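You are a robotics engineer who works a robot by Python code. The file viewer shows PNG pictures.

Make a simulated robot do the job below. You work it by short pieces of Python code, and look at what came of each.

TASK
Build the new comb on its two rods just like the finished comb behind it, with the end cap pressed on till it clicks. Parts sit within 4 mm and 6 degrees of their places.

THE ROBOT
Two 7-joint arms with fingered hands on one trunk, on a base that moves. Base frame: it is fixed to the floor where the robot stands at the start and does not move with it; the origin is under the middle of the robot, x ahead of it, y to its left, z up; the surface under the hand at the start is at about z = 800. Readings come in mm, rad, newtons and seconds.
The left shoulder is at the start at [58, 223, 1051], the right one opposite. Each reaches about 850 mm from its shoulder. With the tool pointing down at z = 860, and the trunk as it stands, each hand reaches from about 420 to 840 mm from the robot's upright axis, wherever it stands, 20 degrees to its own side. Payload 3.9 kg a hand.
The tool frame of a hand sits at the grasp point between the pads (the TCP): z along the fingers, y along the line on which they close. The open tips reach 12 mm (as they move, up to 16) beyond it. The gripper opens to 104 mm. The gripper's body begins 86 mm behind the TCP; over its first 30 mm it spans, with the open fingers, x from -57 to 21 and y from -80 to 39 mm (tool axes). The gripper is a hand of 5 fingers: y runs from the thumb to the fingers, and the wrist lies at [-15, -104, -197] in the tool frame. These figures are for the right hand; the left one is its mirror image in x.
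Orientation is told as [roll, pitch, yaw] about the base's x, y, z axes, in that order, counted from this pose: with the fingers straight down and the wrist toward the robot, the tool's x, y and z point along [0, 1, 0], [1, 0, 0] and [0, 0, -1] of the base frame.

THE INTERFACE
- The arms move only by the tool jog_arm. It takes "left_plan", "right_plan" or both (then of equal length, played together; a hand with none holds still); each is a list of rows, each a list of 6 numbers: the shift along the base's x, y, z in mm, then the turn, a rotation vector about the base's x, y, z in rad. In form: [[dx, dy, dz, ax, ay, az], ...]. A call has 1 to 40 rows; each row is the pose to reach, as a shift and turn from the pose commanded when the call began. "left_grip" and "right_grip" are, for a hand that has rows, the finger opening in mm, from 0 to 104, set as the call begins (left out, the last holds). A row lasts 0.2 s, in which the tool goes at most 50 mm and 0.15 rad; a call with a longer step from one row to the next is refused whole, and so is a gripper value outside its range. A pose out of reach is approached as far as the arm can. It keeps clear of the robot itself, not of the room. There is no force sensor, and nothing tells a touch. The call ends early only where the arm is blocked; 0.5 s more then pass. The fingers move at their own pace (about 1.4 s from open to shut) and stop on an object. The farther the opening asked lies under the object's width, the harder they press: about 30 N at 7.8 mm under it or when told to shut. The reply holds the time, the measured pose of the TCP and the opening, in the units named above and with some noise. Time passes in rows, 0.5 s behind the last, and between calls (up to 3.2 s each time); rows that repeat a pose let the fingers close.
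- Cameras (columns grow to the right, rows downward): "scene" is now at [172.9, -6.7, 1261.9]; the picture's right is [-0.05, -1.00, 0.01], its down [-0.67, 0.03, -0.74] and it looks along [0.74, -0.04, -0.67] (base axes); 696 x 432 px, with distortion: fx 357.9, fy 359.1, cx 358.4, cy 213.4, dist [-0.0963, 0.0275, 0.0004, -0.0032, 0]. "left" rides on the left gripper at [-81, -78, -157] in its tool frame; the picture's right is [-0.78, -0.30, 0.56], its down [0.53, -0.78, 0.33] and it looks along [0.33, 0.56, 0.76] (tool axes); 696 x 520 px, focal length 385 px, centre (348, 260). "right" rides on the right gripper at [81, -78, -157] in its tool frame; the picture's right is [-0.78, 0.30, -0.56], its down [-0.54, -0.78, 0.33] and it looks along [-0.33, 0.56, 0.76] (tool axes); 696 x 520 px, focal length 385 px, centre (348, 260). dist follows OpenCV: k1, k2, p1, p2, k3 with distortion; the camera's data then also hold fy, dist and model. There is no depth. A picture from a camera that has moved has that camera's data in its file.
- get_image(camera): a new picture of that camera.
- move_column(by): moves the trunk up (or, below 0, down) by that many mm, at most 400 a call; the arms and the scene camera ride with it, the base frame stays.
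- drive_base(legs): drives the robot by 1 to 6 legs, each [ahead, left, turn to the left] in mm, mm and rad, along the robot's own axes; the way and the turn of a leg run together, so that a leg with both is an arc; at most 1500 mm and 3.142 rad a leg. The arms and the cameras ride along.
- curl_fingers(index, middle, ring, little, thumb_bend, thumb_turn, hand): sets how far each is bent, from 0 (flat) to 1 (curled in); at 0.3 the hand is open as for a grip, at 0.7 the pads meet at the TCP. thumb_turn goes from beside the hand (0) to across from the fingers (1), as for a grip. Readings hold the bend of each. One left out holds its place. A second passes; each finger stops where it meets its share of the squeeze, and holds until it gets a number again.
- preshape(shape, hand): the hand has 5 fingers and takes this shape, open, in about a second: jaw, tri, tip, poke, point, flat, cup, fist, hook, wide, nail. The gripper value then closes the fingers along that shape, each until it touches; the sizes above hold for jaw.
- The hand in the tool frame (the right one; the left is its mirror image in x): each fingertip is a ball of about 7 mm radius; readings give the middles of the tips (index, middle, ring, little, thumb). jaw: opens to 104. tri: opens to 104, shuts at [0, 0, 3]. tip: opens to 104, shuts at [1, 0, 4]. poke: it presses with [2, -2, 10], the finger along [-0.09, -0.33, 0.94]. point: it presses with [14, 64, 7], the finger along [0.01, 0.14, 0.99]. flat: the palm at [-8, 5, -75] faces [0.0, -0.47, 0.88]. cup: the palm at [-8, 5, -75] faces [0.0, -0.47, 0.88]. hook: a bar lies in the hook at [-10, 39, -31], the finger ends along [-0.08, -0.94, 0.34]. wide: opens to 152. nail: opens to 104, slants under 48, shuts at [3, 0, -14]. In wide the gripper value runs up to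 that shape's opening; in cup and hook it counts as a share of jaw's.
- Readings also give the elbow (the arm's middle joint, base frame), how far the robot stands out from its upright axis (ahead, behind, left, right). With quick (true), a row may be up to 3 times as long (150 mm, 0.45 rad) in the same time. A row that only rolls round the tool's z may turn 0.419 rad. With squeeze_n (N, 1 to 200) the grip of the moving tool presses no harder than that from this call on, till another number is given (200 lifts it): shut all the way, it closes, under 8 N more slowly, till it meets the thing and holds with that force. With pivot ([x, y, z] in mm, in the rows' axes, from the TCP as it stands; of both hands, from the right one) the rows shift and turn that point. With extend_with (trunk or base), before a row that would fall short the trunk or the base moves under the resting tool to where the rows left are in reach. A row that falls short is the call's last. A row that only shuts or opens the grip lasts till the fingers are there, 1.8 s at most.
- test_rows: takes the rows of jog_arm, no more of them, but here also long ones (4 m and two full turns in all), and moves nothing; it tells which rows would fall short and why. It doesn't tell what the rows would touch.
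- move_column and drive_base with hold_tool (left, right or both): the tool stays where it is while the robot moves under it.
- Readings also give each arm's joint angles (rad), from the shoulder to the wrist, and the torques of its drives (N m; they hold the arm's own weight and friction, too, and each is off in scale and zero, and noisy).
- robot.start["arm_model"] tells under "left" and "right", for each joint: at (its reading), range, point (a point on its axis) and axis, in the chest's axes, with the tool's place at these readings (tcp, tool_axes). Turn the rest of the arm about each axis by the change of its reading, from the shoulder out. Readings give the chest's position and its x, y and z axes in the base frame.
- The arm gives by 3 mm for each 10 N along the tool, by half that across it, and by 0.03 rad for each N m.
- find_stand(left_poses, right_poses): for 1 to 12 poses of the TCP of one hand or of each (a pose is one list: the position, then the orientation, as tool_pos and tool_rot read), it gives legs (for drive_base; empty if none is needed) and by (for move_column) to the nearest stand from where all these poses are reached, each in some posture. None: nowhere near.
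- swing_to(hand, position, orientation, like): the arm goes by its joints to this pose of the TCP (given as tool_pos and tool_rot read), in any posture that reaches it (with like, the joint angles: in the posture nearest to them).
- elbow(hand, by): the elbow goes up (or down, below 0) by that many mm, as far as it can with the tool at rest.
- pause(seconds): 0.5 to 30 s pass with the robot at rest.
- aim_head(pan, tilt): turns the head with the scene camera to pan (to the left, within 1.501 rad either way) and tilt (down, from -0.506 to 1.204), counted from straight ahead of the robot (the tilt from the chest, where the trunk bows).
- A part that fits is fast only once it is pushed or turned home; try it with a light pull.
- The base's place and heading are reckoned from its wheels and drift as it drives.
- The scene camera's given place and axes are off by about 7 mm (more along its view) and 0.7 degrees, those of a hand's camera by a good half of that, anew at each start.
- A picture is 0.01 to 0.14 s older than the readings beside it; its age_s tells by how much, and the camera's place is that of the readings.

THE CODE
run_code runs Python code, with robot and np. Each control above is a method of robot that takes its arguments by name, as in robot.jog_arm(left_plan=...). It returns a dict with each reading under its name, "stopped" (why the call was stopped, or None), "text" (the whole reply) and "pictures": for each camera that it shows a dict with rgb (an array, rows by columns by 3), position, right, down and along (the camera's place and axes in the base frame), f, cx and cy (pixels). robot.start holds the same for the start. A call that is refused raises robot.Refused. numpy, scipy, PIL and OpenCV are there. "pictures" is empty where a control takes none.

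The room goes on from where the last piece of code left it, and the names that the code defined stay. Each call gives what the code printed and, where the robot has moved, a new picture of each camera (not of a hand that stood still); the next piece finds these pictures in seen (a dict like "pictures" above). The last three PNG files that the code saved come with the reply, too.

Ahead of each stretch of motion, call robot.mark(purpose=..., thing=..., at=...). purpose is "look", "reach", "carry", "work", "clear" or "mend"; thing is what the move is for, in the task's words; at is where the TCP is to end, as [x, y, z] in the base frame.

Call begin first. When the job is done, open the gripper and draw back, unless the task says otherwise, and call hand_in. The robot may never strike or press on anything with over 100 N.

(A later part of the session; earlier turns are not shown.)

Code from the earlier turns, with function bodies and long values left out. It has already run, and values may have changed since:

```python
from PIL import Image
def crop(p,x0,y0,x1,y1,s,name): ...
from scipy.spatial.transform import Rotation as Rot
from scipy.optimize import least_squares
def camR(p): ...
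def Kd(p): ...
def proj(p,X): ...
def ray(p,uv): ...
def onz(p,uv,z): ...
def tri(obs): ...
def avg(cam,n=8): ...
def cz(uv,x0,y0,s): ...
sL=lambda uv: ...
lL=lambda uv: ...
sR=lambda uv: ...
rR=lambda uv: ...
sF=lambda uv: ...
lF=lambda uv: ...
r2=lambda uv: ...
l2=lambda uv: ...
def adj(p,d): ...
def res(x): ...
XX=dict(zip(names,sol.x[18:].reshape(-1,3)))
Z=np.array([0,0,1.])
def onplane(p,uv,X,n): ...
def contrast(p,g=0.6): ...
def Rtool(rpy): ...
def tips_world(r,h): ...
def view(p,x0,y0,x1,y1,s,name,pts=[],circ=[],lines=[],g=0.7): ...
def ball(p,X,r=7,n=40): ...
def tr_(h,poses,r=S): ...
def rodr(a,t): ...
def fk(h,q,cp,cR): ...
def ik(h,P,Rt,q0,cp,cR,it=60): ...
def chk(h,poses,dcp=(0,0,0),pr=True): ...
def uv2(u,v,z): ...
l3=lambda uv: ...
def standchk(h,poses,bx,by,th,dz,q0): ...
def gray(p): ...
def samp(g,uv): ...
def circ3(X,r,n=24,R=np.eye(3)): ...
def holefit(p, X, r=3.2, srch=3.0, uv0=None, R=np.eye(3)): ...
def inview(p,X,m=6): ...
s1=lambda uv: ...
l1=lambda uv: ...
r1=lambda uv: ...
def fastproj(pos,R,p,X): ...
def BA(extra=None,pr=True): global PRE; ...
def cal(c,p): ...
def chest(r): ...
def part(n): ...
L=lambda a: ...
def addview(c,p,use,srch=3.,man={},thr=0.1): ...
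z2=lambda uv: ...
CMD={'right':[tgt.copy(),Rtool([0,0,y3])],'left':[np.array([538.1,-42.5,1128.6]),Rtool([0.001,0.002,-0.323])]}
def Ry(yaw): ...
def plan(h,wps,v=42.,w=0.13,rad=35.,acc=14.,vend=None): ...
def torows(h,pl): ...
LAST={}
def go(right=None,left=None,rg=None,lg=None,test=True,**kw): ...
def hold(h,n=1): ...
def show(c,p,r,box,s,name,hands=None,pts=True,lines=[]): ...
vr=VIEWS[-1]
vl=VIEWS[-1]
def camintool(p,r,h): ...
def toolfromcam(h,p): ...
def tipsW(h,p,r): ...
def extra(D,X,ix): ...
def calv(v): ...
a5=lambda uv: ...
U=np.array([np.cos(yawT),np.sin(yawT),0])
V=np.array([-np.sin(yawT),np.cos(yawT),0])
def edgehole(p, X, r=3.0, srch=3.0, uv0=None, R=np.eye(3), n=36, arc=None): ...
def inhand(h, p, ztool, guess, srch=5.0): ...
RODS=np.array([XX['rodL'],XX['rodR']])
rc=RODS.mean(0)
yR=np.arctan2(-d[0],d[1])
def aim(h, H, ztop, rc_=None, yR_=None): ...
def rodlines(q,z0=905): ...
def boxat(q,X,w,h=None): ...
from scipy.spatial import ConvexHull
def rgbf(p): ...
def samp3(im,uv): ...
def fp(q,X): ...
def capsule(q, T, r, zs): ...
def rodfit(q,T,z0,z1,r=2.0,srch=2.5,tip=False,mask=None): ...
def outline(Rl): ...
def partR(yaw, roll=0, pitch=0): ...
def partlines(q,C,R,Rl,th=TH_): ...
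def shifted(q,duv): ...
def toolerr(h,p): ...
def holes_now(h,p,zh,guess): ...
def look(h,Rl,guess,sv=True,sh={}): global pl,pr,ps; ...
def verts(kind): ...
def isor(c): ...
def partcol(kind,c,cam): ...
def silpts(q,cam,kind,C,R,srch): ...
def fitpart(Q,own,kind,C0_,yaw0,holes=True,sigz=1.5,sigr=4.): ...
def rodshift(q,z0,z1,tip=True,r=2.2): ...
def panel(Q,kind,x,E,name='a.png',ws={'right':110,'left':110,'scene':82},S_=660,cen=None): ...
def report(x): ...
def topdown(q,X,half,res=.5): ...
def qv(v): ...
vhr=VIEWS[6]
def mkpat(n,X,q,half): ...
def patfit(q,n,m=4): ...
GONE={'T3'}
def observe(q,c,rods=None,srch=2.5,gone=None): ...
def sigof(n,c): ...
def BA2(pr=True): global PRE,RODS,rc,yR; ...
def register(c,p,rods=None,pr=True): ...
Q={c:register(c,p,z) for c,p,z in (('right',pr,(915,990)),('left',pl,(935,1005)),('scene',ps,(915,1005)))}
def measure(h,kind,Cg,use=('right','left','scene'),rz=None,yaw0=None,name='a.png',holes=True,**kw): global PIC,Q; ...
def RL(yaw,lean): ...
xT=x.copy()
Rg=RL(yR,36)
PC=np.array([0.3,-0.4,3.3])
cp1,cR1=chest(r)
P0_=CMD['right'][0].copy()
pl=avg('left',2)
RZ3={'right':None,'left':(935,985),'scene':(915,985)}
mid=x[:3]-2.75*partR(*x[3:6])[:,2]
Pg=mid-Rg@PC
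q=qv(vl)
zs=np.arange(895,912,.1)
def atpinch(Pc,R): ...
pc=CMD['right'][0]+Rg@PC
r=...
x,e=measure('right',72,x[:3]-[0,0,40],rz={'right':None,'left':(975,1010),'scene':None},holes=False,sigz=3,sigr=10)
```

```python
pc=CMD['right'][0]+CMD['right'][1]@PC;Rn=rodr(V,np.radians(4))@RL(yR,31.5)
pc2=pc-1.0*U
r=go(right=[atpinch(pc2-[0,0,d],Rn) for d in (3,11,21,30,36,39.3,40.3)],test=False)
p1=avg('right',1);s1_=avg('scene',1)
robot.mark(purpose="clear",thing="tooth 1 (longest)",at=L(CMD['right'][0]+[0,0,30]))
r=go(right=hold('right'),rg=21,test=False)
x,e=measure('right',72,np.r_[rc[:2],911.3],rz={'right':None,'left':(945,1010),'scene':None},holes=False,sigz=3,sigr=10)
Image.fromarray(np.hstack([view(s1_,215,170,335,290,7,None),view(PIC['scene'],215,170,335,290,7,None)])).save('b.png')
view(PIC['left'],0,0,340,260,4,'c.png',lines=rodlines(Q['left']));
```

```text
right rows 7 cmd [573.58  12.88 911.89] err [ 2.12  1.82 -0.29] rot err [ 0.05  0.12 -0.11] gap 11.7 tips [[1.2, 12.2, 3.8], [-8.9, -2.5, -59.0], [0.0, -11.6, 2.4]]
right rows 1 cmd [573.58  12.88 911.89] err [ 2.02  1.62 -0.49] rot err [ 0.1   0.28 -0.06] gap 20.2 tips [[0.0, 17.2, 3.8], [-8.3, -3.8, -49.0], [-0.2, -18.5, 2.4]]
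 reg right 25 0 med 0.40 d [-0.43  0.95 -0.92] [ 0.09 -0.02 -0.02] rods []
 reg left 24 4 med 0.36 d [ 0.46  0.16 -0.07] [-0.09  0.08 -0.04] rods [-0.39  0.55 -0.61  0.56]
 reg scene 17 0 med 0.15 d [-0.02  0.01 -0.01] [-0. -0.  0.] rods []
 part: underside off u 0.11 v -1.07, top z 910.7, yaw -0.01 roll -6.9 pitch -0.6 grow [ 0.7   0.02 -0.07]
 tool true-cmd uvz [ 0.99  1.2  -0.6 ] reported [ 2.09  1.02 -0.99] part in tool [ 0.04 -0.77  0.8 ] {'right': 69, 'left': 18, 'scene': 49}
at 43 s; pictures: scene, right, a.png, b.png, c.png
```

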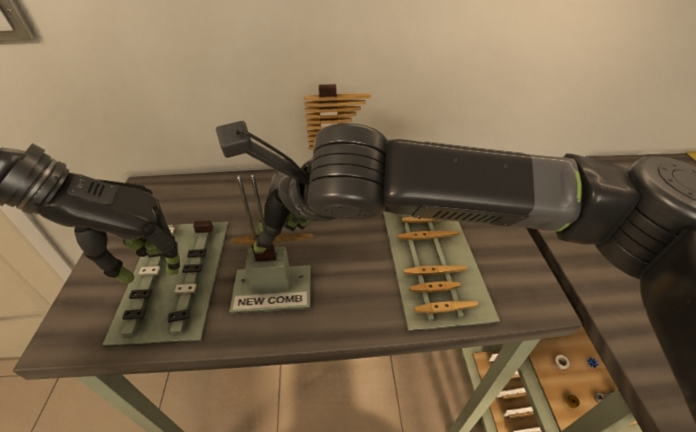

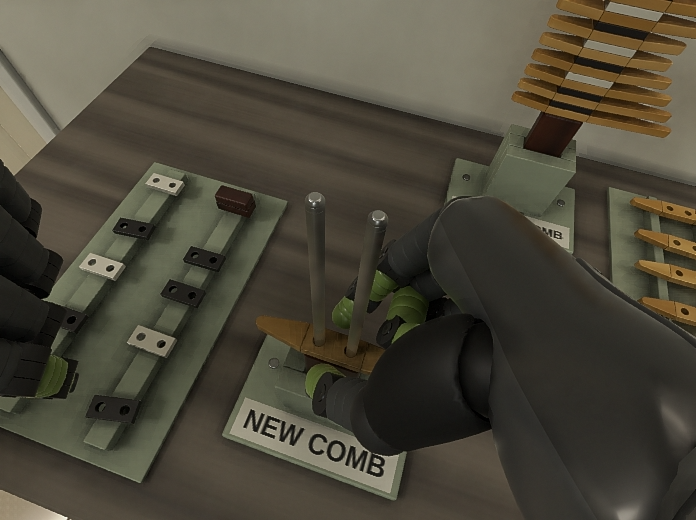

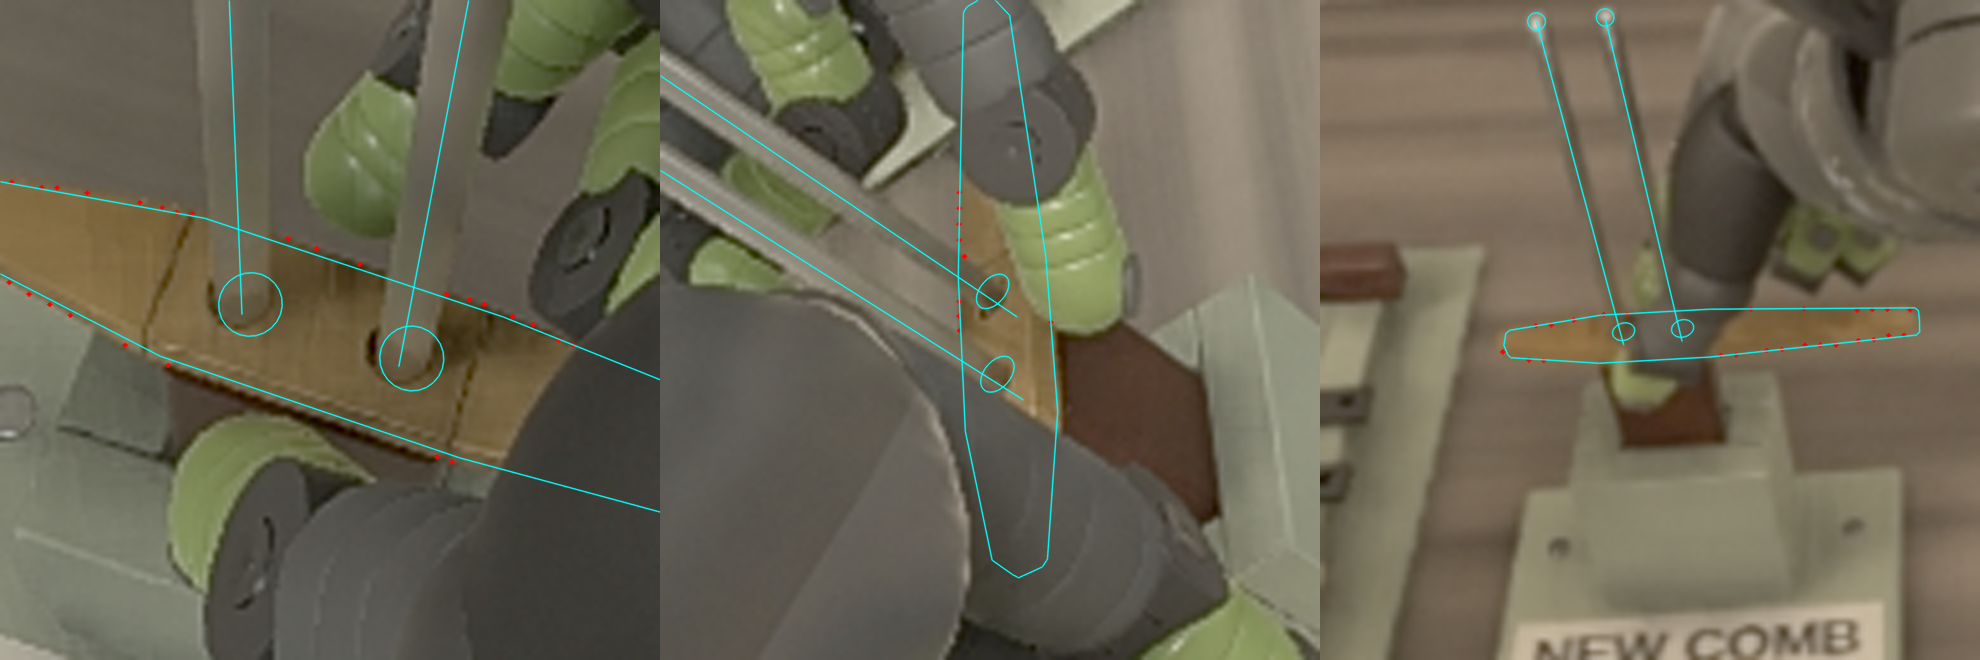

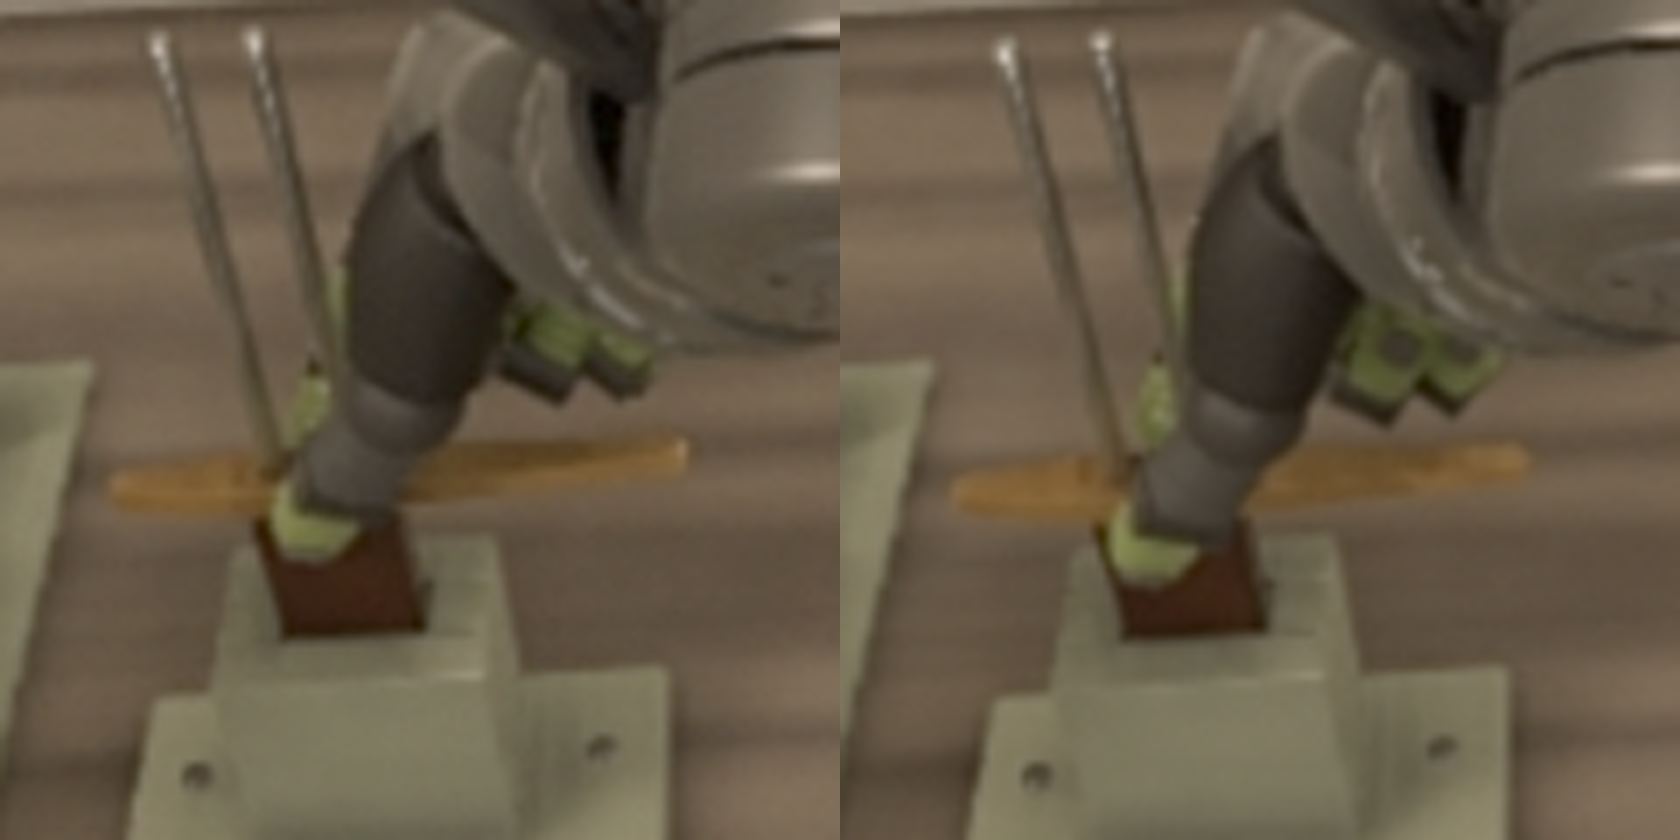

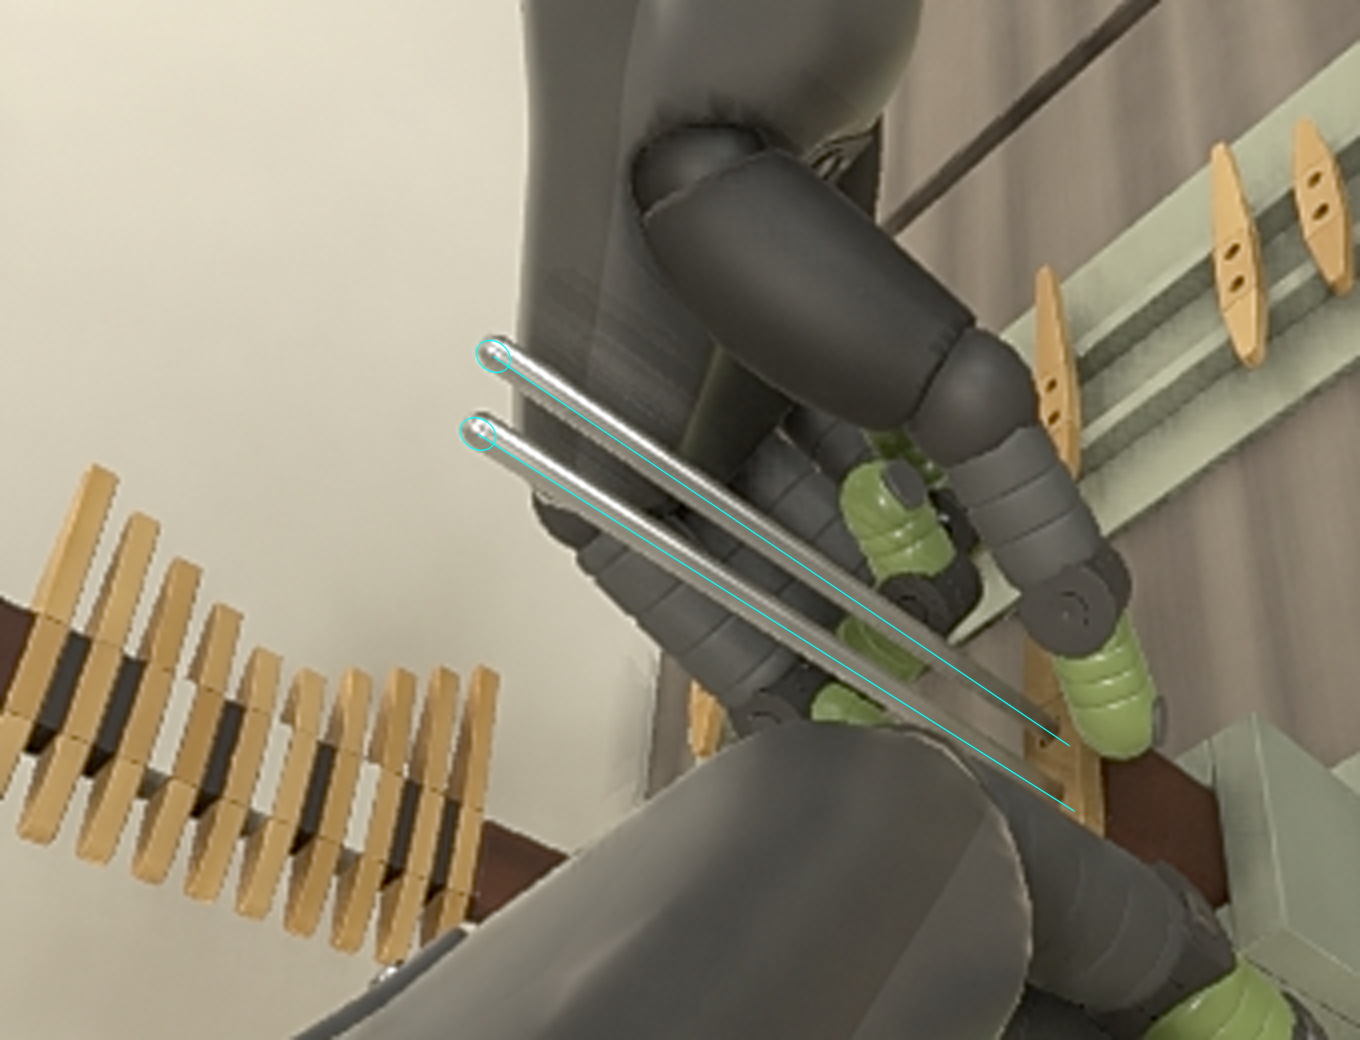

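```python
def truetool(h,p,q):
    P,R=toolfromcam(h,p);c0=cal(h,p);Rq=camR(q)@camR(c0).T
    return q['position']+Rq@(P-c0['position']),Rq@R
for h in ('left','right'):
    Pt,Rt=truetool(h,PIC[h],Q[h]);e=Pt-CMD[h][0];print(h,np.array([e@U,e@V,e[2]]),np.degrees(Rot.from_matrix(Rt@CMD[h][1].T).as_rotvec()))
Pt,Rt=truetool('right',PIC['right'],Q['right'])
view(Q['right'],290,180,440,380,6,'a.png',lines=[ball(Q['right'],X,2.5) for X in RODS]+rodlines(Q['right'])[:2])
# widths from resting parts
def fitdims(q,cam,n,kind):
    c,y=part(n);M,N,T=silpts(q,cam,kind,c,partR(y),2.5);R=partR(y);d=((T-fp(q,c+M@R.T))*N).sum(1)*np.linalg.norm(c-q['position'])/385
    far=M[:,1]<-2;near=M[:,1]>2;midm=np.abs(M[:,0])<14
    f=lambda m:(round(float(np.median(d[m])),2),int(m.sum())) if m.sum() else None
    print(n,'far mid',f(far&midm),'near mid',f(near&midm),'far taper',f(far&(np.abs(M[:,0])>25)),'near taper',f(near&(np.abs(M[:,0])>25)),'endL',f((M[:,0]>(14.4 if isinstance(kind,str) else 39.5))),'endR',f(M[:,0]<-(14.4 if isinstance(kind,str) else kind-.5)))
for n,k in (('T1',40),('T2',64)):fitdims(qv(vr),'right',n,k)
for n,k in (('T1',40),('T2',64),('T3',72),('T4',72),('T5',48)):fitdims(qv(vhr),'right',n,k)
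for n in ('B6','B3','B2','W2'):fitdims(Q['left'],'left',n,n[0])
for n in ('B6','B4','W3','W2','W1'):fitdims(Q['right'],'right',n,n[0])
ls=[]
for n in ('B6','B3','B2','W2'):
    c,y=part(n);uv=fp(Q['left'],c+verts(n[0])@partR(y).T);hv=ConvexHull(uv).vertices;ls.append(uv[np.r_[hv,hv[0]]])
view(Q['left'],320,320,480,520,6,'b.png',lines=ls);
```

```text
left [-0.78  2.75  1.79] [0.17 0.16 0.13]
right [ 0.99  1.2  -0.6 ] [-0.01  0.1  -0.08]
T1 far mid (0.65, 29) near mid (0.57, 35) far taper (-0.07, 40) near taper (-0.01, 41) endL (-0.14, 7) endR (-0.11, 7)
T2 far mid (0.55, 25) near mid (0.55, 29) far taper (-0.13, 59) near taper (-0.44, 59) endL (-0.24, 9) endR (-0.18, 7)
T1 far mid (0.61, 23) near mid (0.55, 25) far taper (-0.33, 32) near taper (-0.12, 35) endL (-0.5, 7) endR (-0.29, 9)
T2 far mid (0.54, 24) near mid (0.24, 23) far taper (-0.15, 52) near taper (-0.34, 46) endL (-0.72, 9) endR (-1.34, 1)
T3 far mid (0.54, 22) near mid (-0.81, 14) far taper (0.02, 52) near taper (-0.94, 44) endL (-0.5, 6) endR (-0.15, 5)
T4 far mid (0.56, 22) near mid (0.59, 18) far taper (-0.04, 48) near taper (0.14, 34) endL (-0.54, 6) endR (0.16, 3)
T5 far mid (0.63, 20) near mid (0.55, 16) far taper (0.19, 31) near taper (0.16, 20) endL (-0.25, 7) endR (0.03, 7)
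B6 far mid (0.53, 16) near mid (0.07, 21) far taper None near taper None endL (-0.24, 5) endR (-0.11, 15)
B3 far mid (0.52, 22) near mid (0.22, 15) far taper None near taper None endL (-0.12, 18) endR (-0.13, 12)
B2 far mid (0.6, 26) near mid (-0.01, 24) far taper None near taper None endL (-0.09, 16) endR (-0.14, 14)
W2 far mid (0.6, 14) near mid (0.04, 27) far taper None near taper None endL (0.05, 13) endR (-0.1, 11)
B6 far mid (0.31, 4) near mid (0.46, 9) far taper None near taper None endL (0.02, 15) endR None
B4 far mid (0.49, 20) near mid (0.0, 16) far taper None near taper None endL (-0.0, 11) endR None
W3 far mid (0.79, 25) near mid (0.0, 21) far taper None near taper None endL (0.22, 17) endR None
W2 far mid (0.54, 19) near mid (-1.19, 19) far taper None near taper None endL (0.25, 14) endR (-2.25, 3)
W1 far mid (0.71, 17) near mid (-2.48, 5) far taper None near taper None endL (0.22, 10) endR (-1.94, 1)
at 43 s; pictures: a.png, b.png
```

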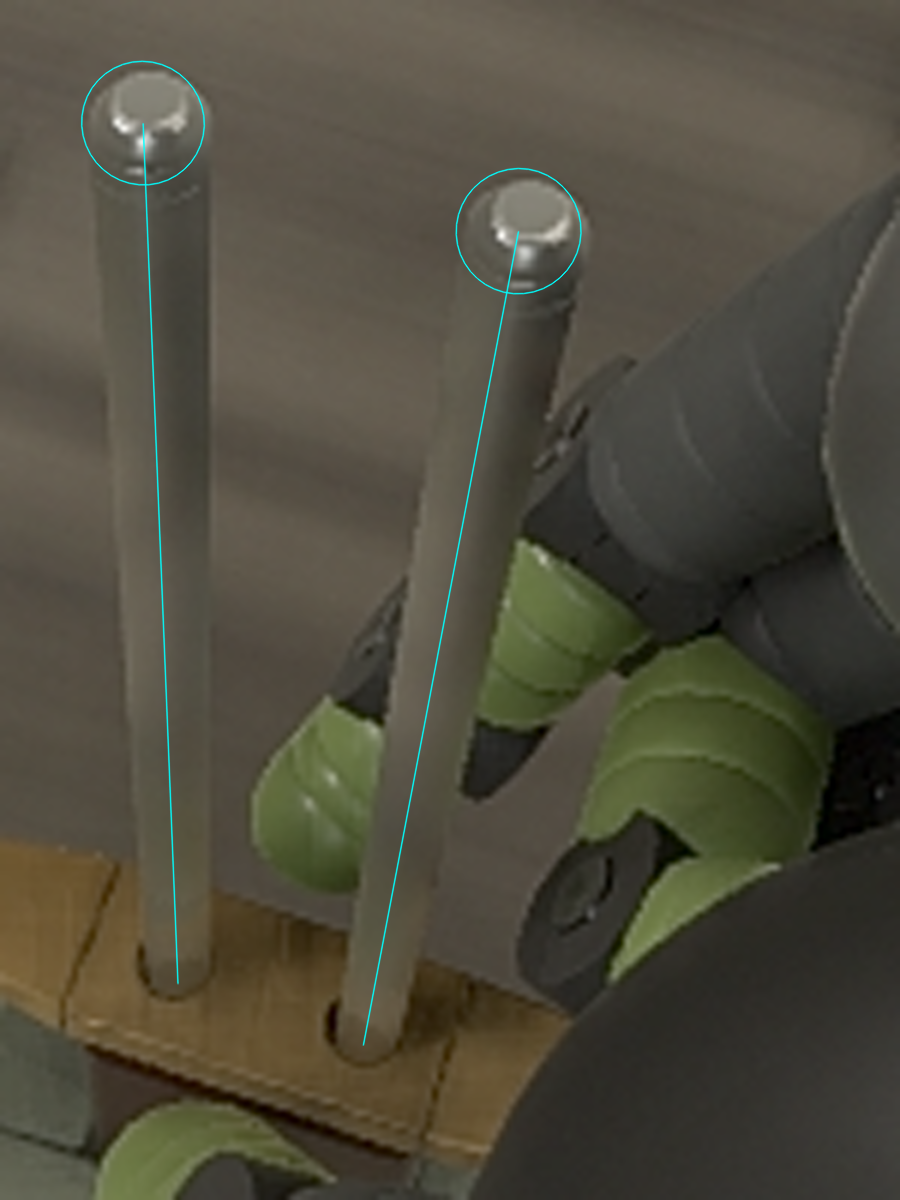

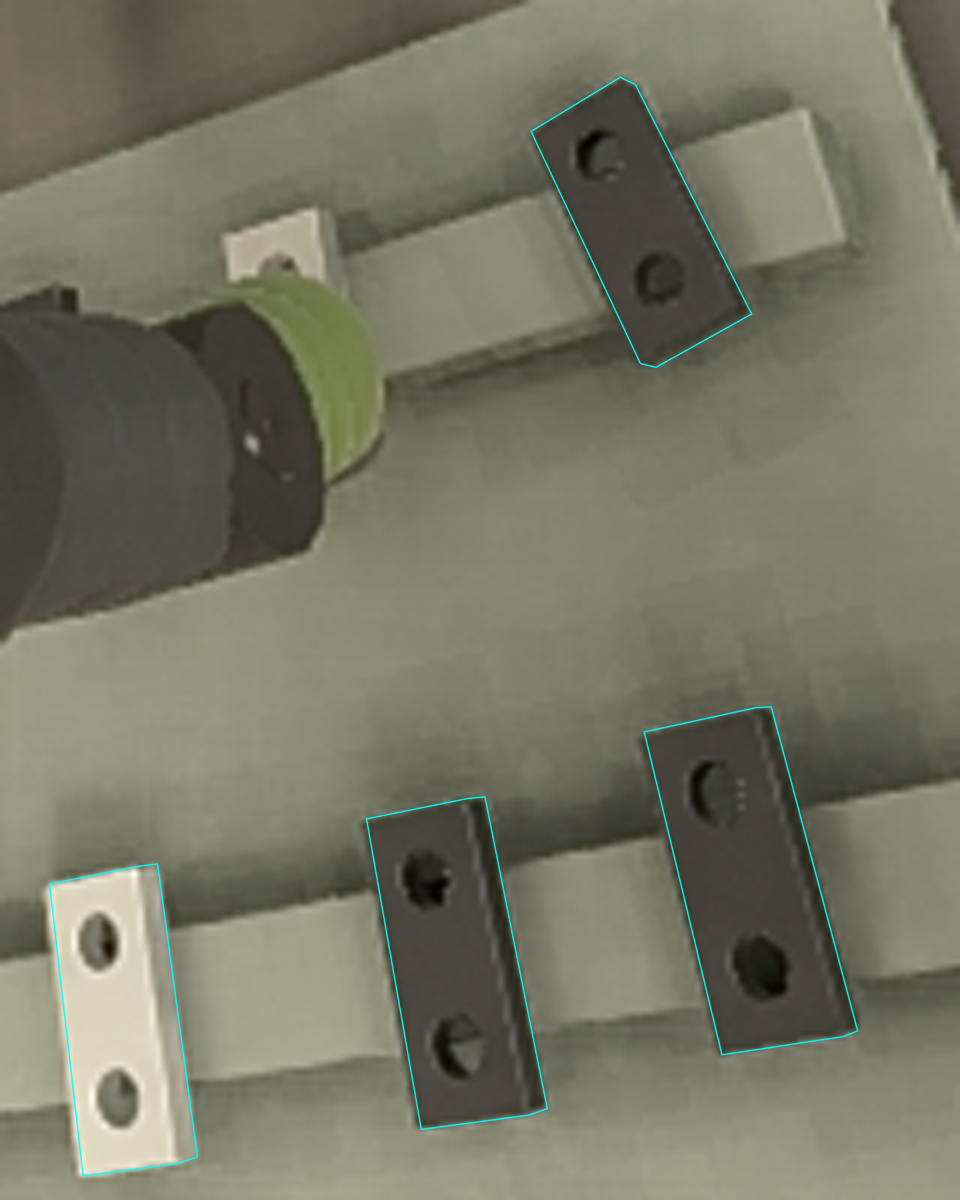

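```python
DIM={'B':(14.9,7.,5.),'W':(15.05,7.05,5.)}
def thick(kind): return DIM[kind][2] if isinstance(kind,str) else 6.
def verts(kind):
    th=thick(kind)
    if not isinstance(kind,str):
        f=lambda i:np.array((lambda h:h+[(x,-y) for x,y in h[::-1]])([(40.05-i,1.8-i*.4),(39.1-i*.4,2.7-i),(15,7.05-i),(-15,7.05-i),(-kind+.9+i*.4,2.7-i),(-kind-.05+i,1.8-i*.4)]))
    else:
        a,b,th=DIM[kind];f=lambda i:np.array([(a-i,b-i),(-a+i,b-i),(-a+i,-b+i),(a-i,-b+i)])
    return np.vstack([np.c_[f(i),np.full(len(f(i)),z)] for i,z in ((.5,0),(0,-.5),(0,-th+.5),(.5,-th))])
RODS0=RODS.copy();ZP=830.
def rodat(T0,d,z): return np.r_[T0[:2]+np.asarray(d)[:2]*(z-ZP)/(T0[2]-ZP),z]
RD=np.zeros(2)
def fitrods(Q,rz,pr=True):
    global RODS,rc,RD
    L_=[]
    for c,q in Q.items():
        if not rz.get(c):continue
        for i in range(2):
            f=rodfit(q,RODS[i],*rz[c],2.5 if c!='scene' else 2.6,2.5)
            if f['sc']>(.33 if c=='scene' else .42):
                for z,uv in ((rz[c][0],f['uv0']),(rz[c][1],f['uv1'])):L_.append((c,i,z,uv,f['n']))
    def res(d): return np.r_[[((fp(Q[c],rodat(RODS0[i],d,z))[0]-uv)@n)/(.5 if c=='scene' else .35) for c,i,z,uv,n in L_],(d-RD)/.8]
    s=least_squares(res,RD,loss='cauchy');RD=s.x;RODS=np.array([rodat(T,RD,T[2]) for T in RODS0]);rc=RODS.mean(0)
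    if pr:print(' rods moved u %.2f v %.2f'%(RD@U[:2],RD@V[:2]),{c:np.round([v*(.5 if c=='scene' else .35) for v,l in zip(s.fun,L_) if l[0]==c],1).tolist() for c in Q})
def rodlines(q,z0=905): return [fp(q,[T,rodat(T0,RD,z0)]) for T,T0 in zip(RODS,RODS0)]+[ball(q,X-[0,0,.3],2.5) for X in RODS]
def report(x,kind=72):
    R=partR(*x[3:6]);b=x[:3]-thick(kind)*R[:,2];e=b-rodat(RODS0.mean(0),RD,min(b[2],1016))
    print(' part: underside off u %.2f v %.2f z %.1f, top z %.1f, yaw %.2f roll %.1f pitch %.1f'%(e@U,e@V,b[2],x[2],np.degrees(x[3]-yR),*np.degrees(x[4:6])),'grow',x[6:])
    return np.r_[e[:2],0]
def measure(h,kind,Cg,use=('right','left','scene'),rz={},yaw0=None,name='a.png',holes=True,new=True,**kw):
    global Q,PIC,TT
    if new:PIC={c:avg(c,2) for c in use}
    Q={c:register(c,PIC[c],None) for c in use}
    if rz:fitrods(Q,rz)
    x,E=fitpart(Q,h,kind,Cg,yR if yaw0 is None else yaw0,holes=holes,**kw);e=report(x,kind)
    Pt,Rt=TT=truetool(h,PIC[h],Q[h]);et=Pt-CMD[h][0]
    print(' tool true-cmd uvz',np.array([et@U,et@V,et[2]]),'part in tool',Rt.T@(x[:3]-Pt),{c:len(E[c][0]) for c in E})
    panel(Q,kind,x,E,name,ws={'right':130,'left':130,'scene':(130 if not isinstance(kind,str) else 70)})
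    return x,e
x,e=measure('right',72,np.r_[rc[:2],911.3],rz={'right':(960,1012),'left':(945,1010),'scene':(950,1010)},holes=False,new=False)
# index finger's last joint, from the right picture with the tooth pinched
Pt,Rt=TT
for nm,uv in (('DIP',cz((376,648),290,180,6)),):
    X=onplane(Q['right'],uv,Pt+7.3*Rt[:,0],Rt[:,0])[0];print(nm,Rt.T@(X-Pt))
for nm,uv,xo in (('DIP',(712,670),7.3),('PIP',(553,577),8.5),('thumbIP',(862,490),9.5)):
    X=onplane(Q['left'],cz(uv,0,0,4),Pt+[0,0,40]+xo*Rt[:,0],Rt[:,0])[0];print(nm,Rt.T@(X-Pt-[0,0,40]))
```

```text
reg right 25 0 med 0.40 d [-0.43  0.95 -0.92] [ 0.09 -0.02 -0.02] rods []
 reg left 24 0 med 0.22 d [ 0.3   0.23 -0.07] [-0.08  0.1  -0.06] rods []
 reg scene 17 0 med 0.15 d [-0.02  0.01 -0.01] [-0. -0.  0.] rods []
 rods moved u 0.07 v -0.25 {'right': [0.1, 0.0, 0.1, -0.2], 'left': [0.1, -0.0, 0.1, 0.0], 'scene': [0.0, -0.1, -0.9, 0.3]}
 part: underside off u -0.20 v 0.56 z 904.8, top z 910.8, yaw -0.17 roll 0.9 pitch -0.3 grow [-0.19 -0.04 -0.05]
 tool true-cmd uvz [ 0.99  1.2  -0.6 ] part in tool [ 1.43 -0.31  1.51] {'right': 105, 'left': 17, 'scene': 53}
DIP [ 7.3  26.29 -8.04]
DIP [  7.3   23.09 -12.75]
PIP [  8.5   32.67 -38.7 ]
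thumbIP [  9.5  -23.92 -16.66]
at 43 s; pictures: a.png
```

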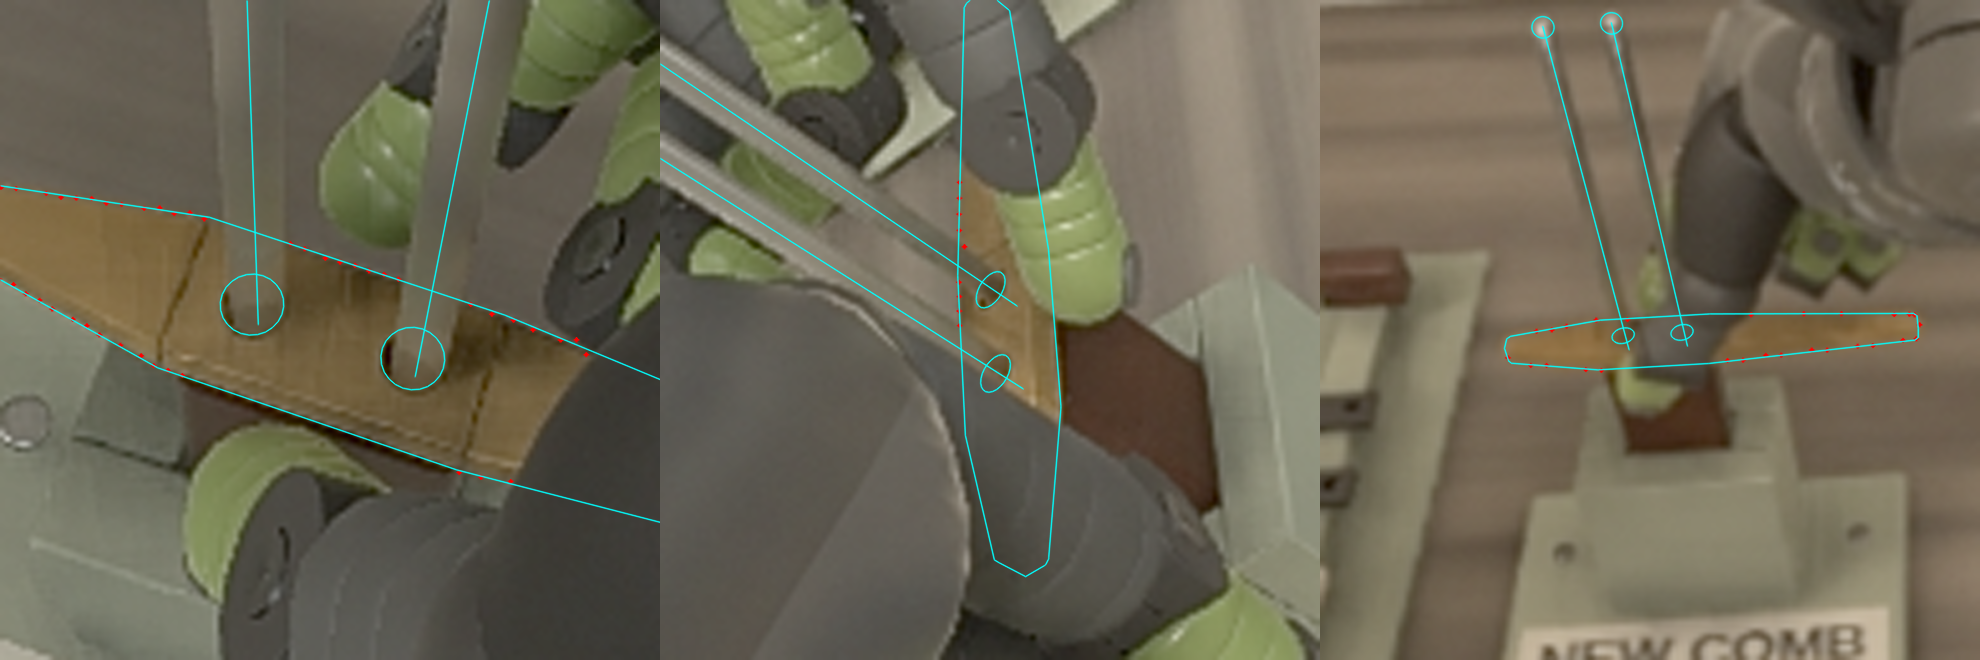

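```python
Pt,Rt=truetool('left',PIC['left'],Q['left']);CMD['left']=[Pt,Rt]
PCL=np.array([-0.1,-0.45,3.2])
def sp_pose(n,dz=0):
    c,y=part(n);R=Ry(y-np.pi/2);return (c-[0,0,2.5]+[0,0,dz]-R@PCL,R)
def t_pose(n,dz=0,du=0,lean=30):
    c,y=part(n);R=RL(y,lean);return (c-[0,0,3.0]+[0,0,dz]+du*U-R@PC,R)
def retreat_right(n,dz,du,lean=30):
    P,R=CMD['right'];T=t_pose(n,dz,du,lean);z=max(P[2]+22,900)
    return plan('right',[(np.r_[(P-22*V)[:2],z],R),(np.r_[(P-110*V)[:2],z+4],R),(T[0]+[0,0,38],T[1]),T],rad=[14,50,28])
pr_=retreat_right('T2',16,1.2)
g=sp_pose('B6');pl_=plan('left',[sp_pose('B6',25),g],v=14,acc=4)
robot.mark(purpose="reach",thing="spacer 1 (dark) and tooth 2",at=L(g[0]))
r=go(right=pr_,left=pl_,rg=19)
def tray(h,n,kind,name,w=130):
    global PIC
    p=avg(h,2);q=register(h,p);Pt,Rt=truetool(h,p,q);et=Pt-CMD[h][0];c,y=part(n)
    print(' ',h,'tool true-cmd uvz',np.array([et@U,et@V,et[2]]),'part mid in tool',Rt.T@(c-[0,0,thick(kind)/2]-Pt))
    uv=fp(q,c+verts(kind)@partR(y).T);hv=ConvexHull(uv).vertices;T=Pt+np.array(LAST['r'][h+'_fingertips'])@Rt.T
    im=view(q,*boxat(q,c*.5+Pt*.5,w),5,name,lines=[uv[np.r_[hv,hv[0]]]]+[fp(q,np.vstack([circ3(XX[n+s],3)]*2)[:25]) for s in 'ab']+[ball(q,T[i]) for i in (0,4)],g=.6)
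    return et,im,q
etl,i1,ql=tray('left','B6','B',None);etr,i2,qr=tray('right','T2',64,None);Image.fromarray(np.hstack([i1,i2])).save('a.png')
view(avg('scene',2),200,160,340,300,7,'b.png');
```

```text
right rows 10 cmd [ 498.88 -223.82  837.45] err [ 0.92 -1.18  1.85] rot err [-0.09  0.21  0.14] gap 19.4 tips [[0.0, 17.2, 3.8], [-8.1, -2.8, -47.1], [-0.2, -18.5, 2.4]]
left rows 10 cmd [556.4  155.45 821.89] err [-1.   -1.05 -1.49] rot err [-0.05  0.06 -0.29] gap 36.7 tips [[0.1, 26.3, 3.7], [9.2, -4.3, -46.8], [-0.3, -27.2, 2.7]]
 reg left 22 0 med 0.35 d [ 0.24 -0.33 -0.09] [-0.07 -0.11  0.07] rods []
  left tool true-cmd uvz [ 0.18 -1.02 -0.52] part mid in tool [-0.08 -1.49  2.68]
 reg right 19 0 med 0.15 d [-1.59  0.89 -0.61] [0.09 0.06 0.06] rods []
  right tool true-cmd uvz [0.82 0.28 0.63] part mid in tool [-8.27 -2.42 17.56]
at 46 s; pictures: scene, right, left, a.png, b.png
```

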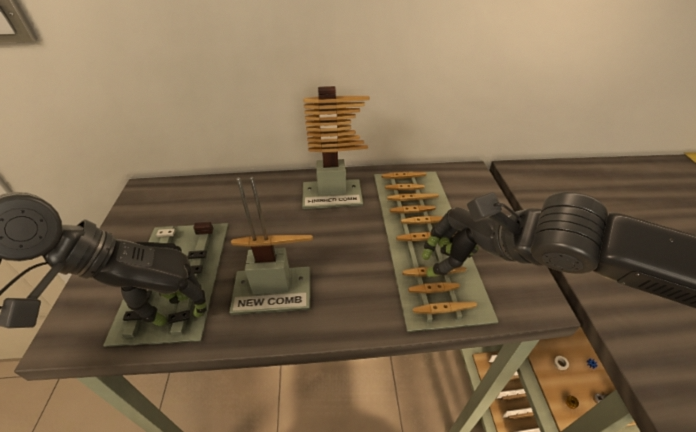

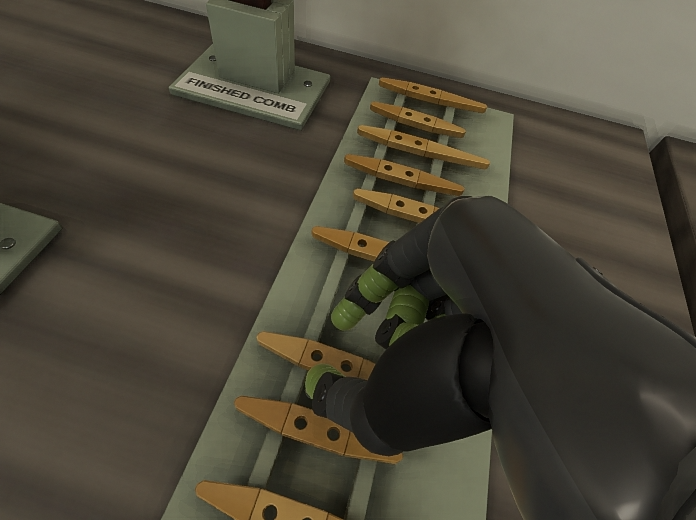

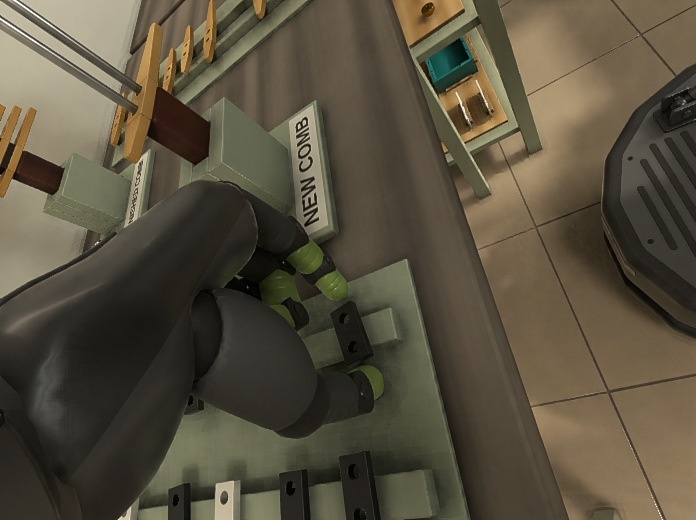

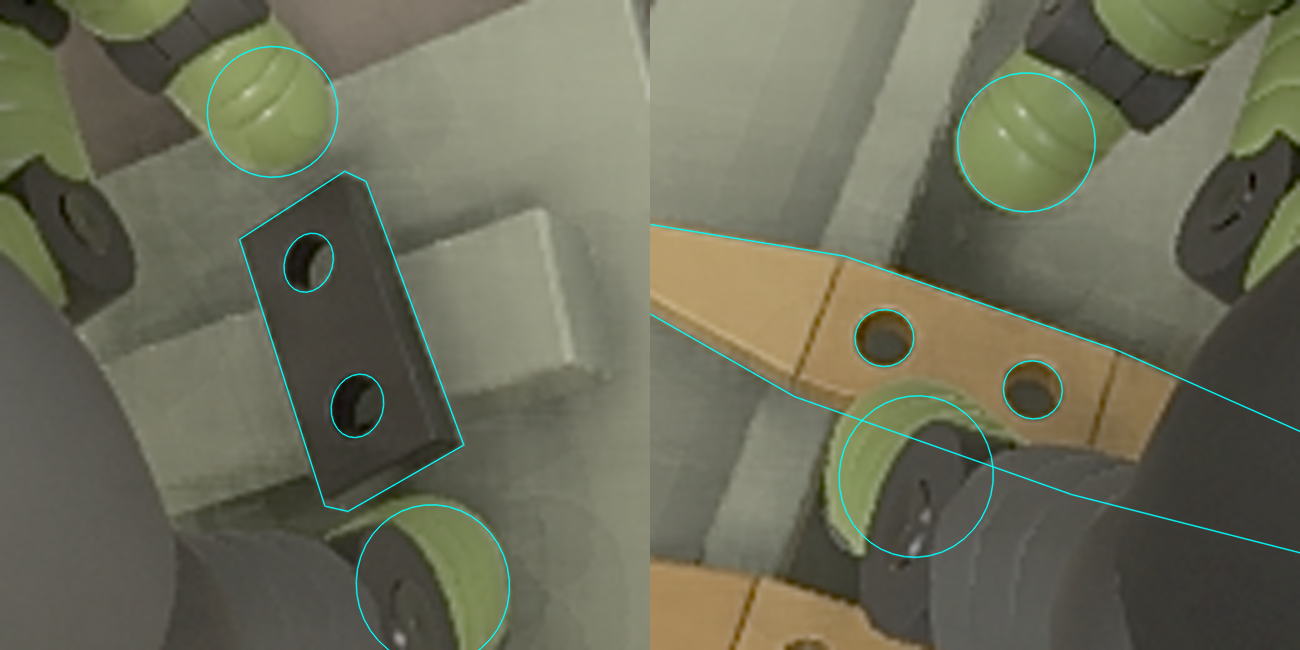

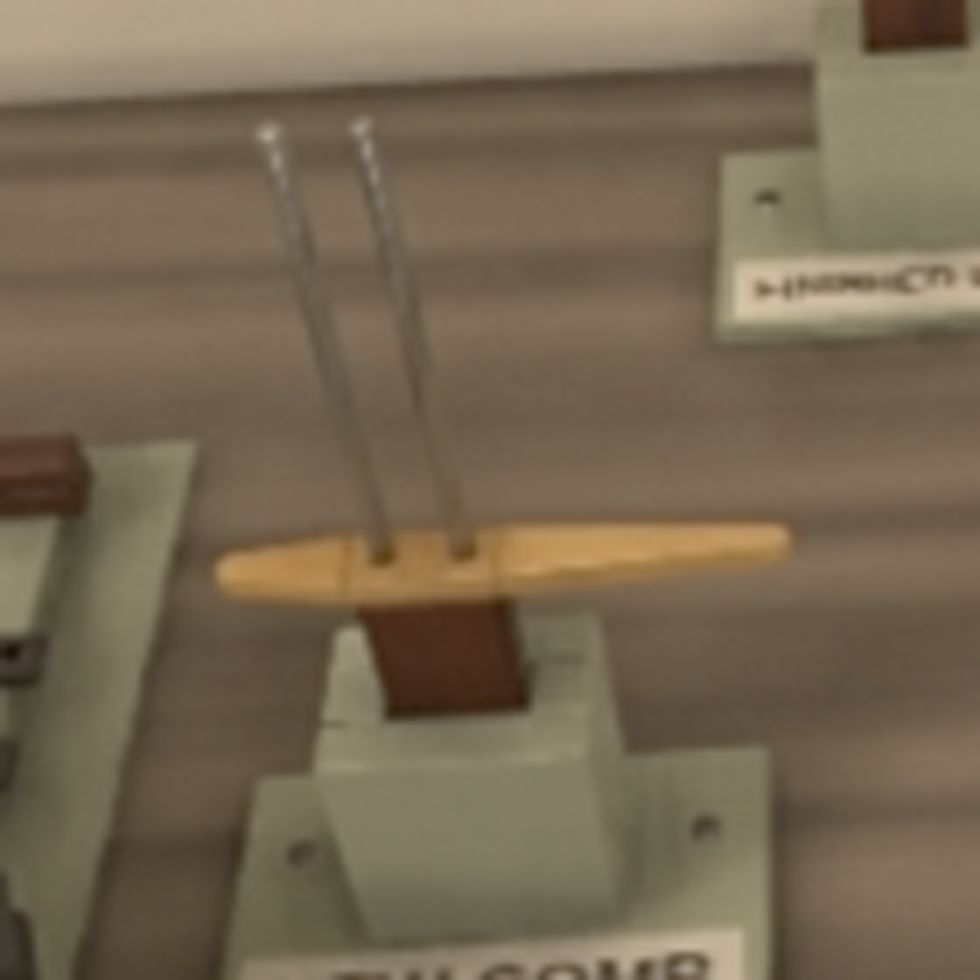

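```python
def inhand_fit(h,n,kind,name='b.png'):
    p=avg(h,2);q=register(h,p);Pt,Rt=truetool(h,p,q);c,y=part(n)
    x,E=fitpart({h:q},h,kind,c,y,sigz=.3,sigr=1.5);Rp=partR(*x[3:6])
    print(' in hand',Rt.T@(x[:3]-Pt),'moved',np.array([(x[:3]-c)@a for a in (U,V,Z)]),'yaw',np.degrees(x[3]-y).round(2),'roll,pitch',np.degrees(x[4:6]))
    if name:panel({h:q},kind,x,E,name,ws={h:130})
    return Rt.T@(x[:3]-Pt),Rt.T@partR(x[3])
def over(h,IH,ztop,off):
    # tool pose for the part level over the rods; off: expected true-cmd error (u,v,z)
    c,Rp=IH;R=partR(yR)@Rp.T
    return (np.r_[rc[:2],ztop]-R@c-(off[0]*U+off[1]*V+off[2]*Z),R)
def carry_left(T):
    P,R=CMD['left'];top=T[0]+[0,0,18];d=P-top;d[2]=0;w1=top+d*min(1,62/(d@V))-[0,0,4]
    return plan('left',[(P+[0,0,45],R),(w1,T[1]),(top,T[1]),T],rad=[35,26,10])
r=go(left=hold('left'),lg=0,squeeze_n=8,test=False);GONE.add('B6')
IH=inhand_fit('left','B6','B')
T=over('left',IH,1026.,(0,0,0))
robot.mark(purpose="carry",thing="spacer 1 (dark)",at=L(T[0]-[0,0,20]))
g=t_pose('T2',-0.4,1.3)
r=go(left=carry_left(T),right=plan('right',[g],v=5,acc=3))
x,e=measure('left','B',np.r_[rc[:2],1026],use=('left','scene'),rz={'left':(935,1000),'scene':(925,1005)})
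etr,i2,qr=tray('right','T2',64,'c.png')
```

```text
left rows 1 cmd [556.4  155.45 821.89] err [-1.1  -0.95 -1.29] rot err [-0.05  0.06 -0.29] gap 26.0 tips [[0.3, 21.3, 4.2], [9.7, -4.3, -52.8], [0.3, -18.4, 3.0]]
 reg left 20 0 med 0.41 d [ 0.32 -0.45 -0.05] [-0.07 -0.13  0.07] rods []
 in hand [0.31 1.49 0.42] moved [ 0.93 -2.75 -0.02] yaw -0.74 roll,pitch [-0.21 -0.4 ]
right rows 10 cmd [ 498.97 -223.85  821.05] err [ 0.83 -1.15 -0.45] rot err [0.02 0.17 0.14] gap 19.4 tips [[0.0, 17.2, 3.8], [-8.1, -2.8, -47.1], [-0.2, -18.5, 2.4]]
left rows 10 cmd [ 575.17   16.6  1026.42] err [-0.57 -2.3  -2.32] rot err [-0.35 -0.18 -0.18] gap 25.9 tips [[0.3, 21.3, 4.2], [9.0, -2.2, -59.2], [0.3, -18.4, 3.0]]
 reg left 14 0 med 0.26 d [ 0.   -0.38 -0.61] [ 0.16  0.02 -0.14] rods []
 reg scene 32 0 med 0.38 d [ 0.06 -0.18 -0.02] [-0.01 -0.01 -0.02] rods []
 rods moved u -0.13 v -0.18 {'left': [-0.1, 0.1, -0.2, -0.0], 'scene': [-0.0, 0.1, 0.1, -0.1]}
 part: underside off u -0.04 v -0.02 z 1021.3, top z 1026.3, yaw 0.43 roll -1.9 pitch -0.9 grow [-0.35 -0.11]
 tool true-cmd uvz [ 0.78 -1.09 -2.02] part in tool [-0.86  0.44 -1.92] {'left': 65, 'scene': 25}
 reg right 19 0 med 0.28 d [-2.05  0.81  0.71] [ 0.23 -0.07 -0.02] rods []
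  right tool true-cmd uvz [ 1.12 -0.02 -1.13] part mid in tool [ 1.03 -2.82  1.95]
at 50 s; pictures: scene, right, left, b.png, a.png, c.png
```

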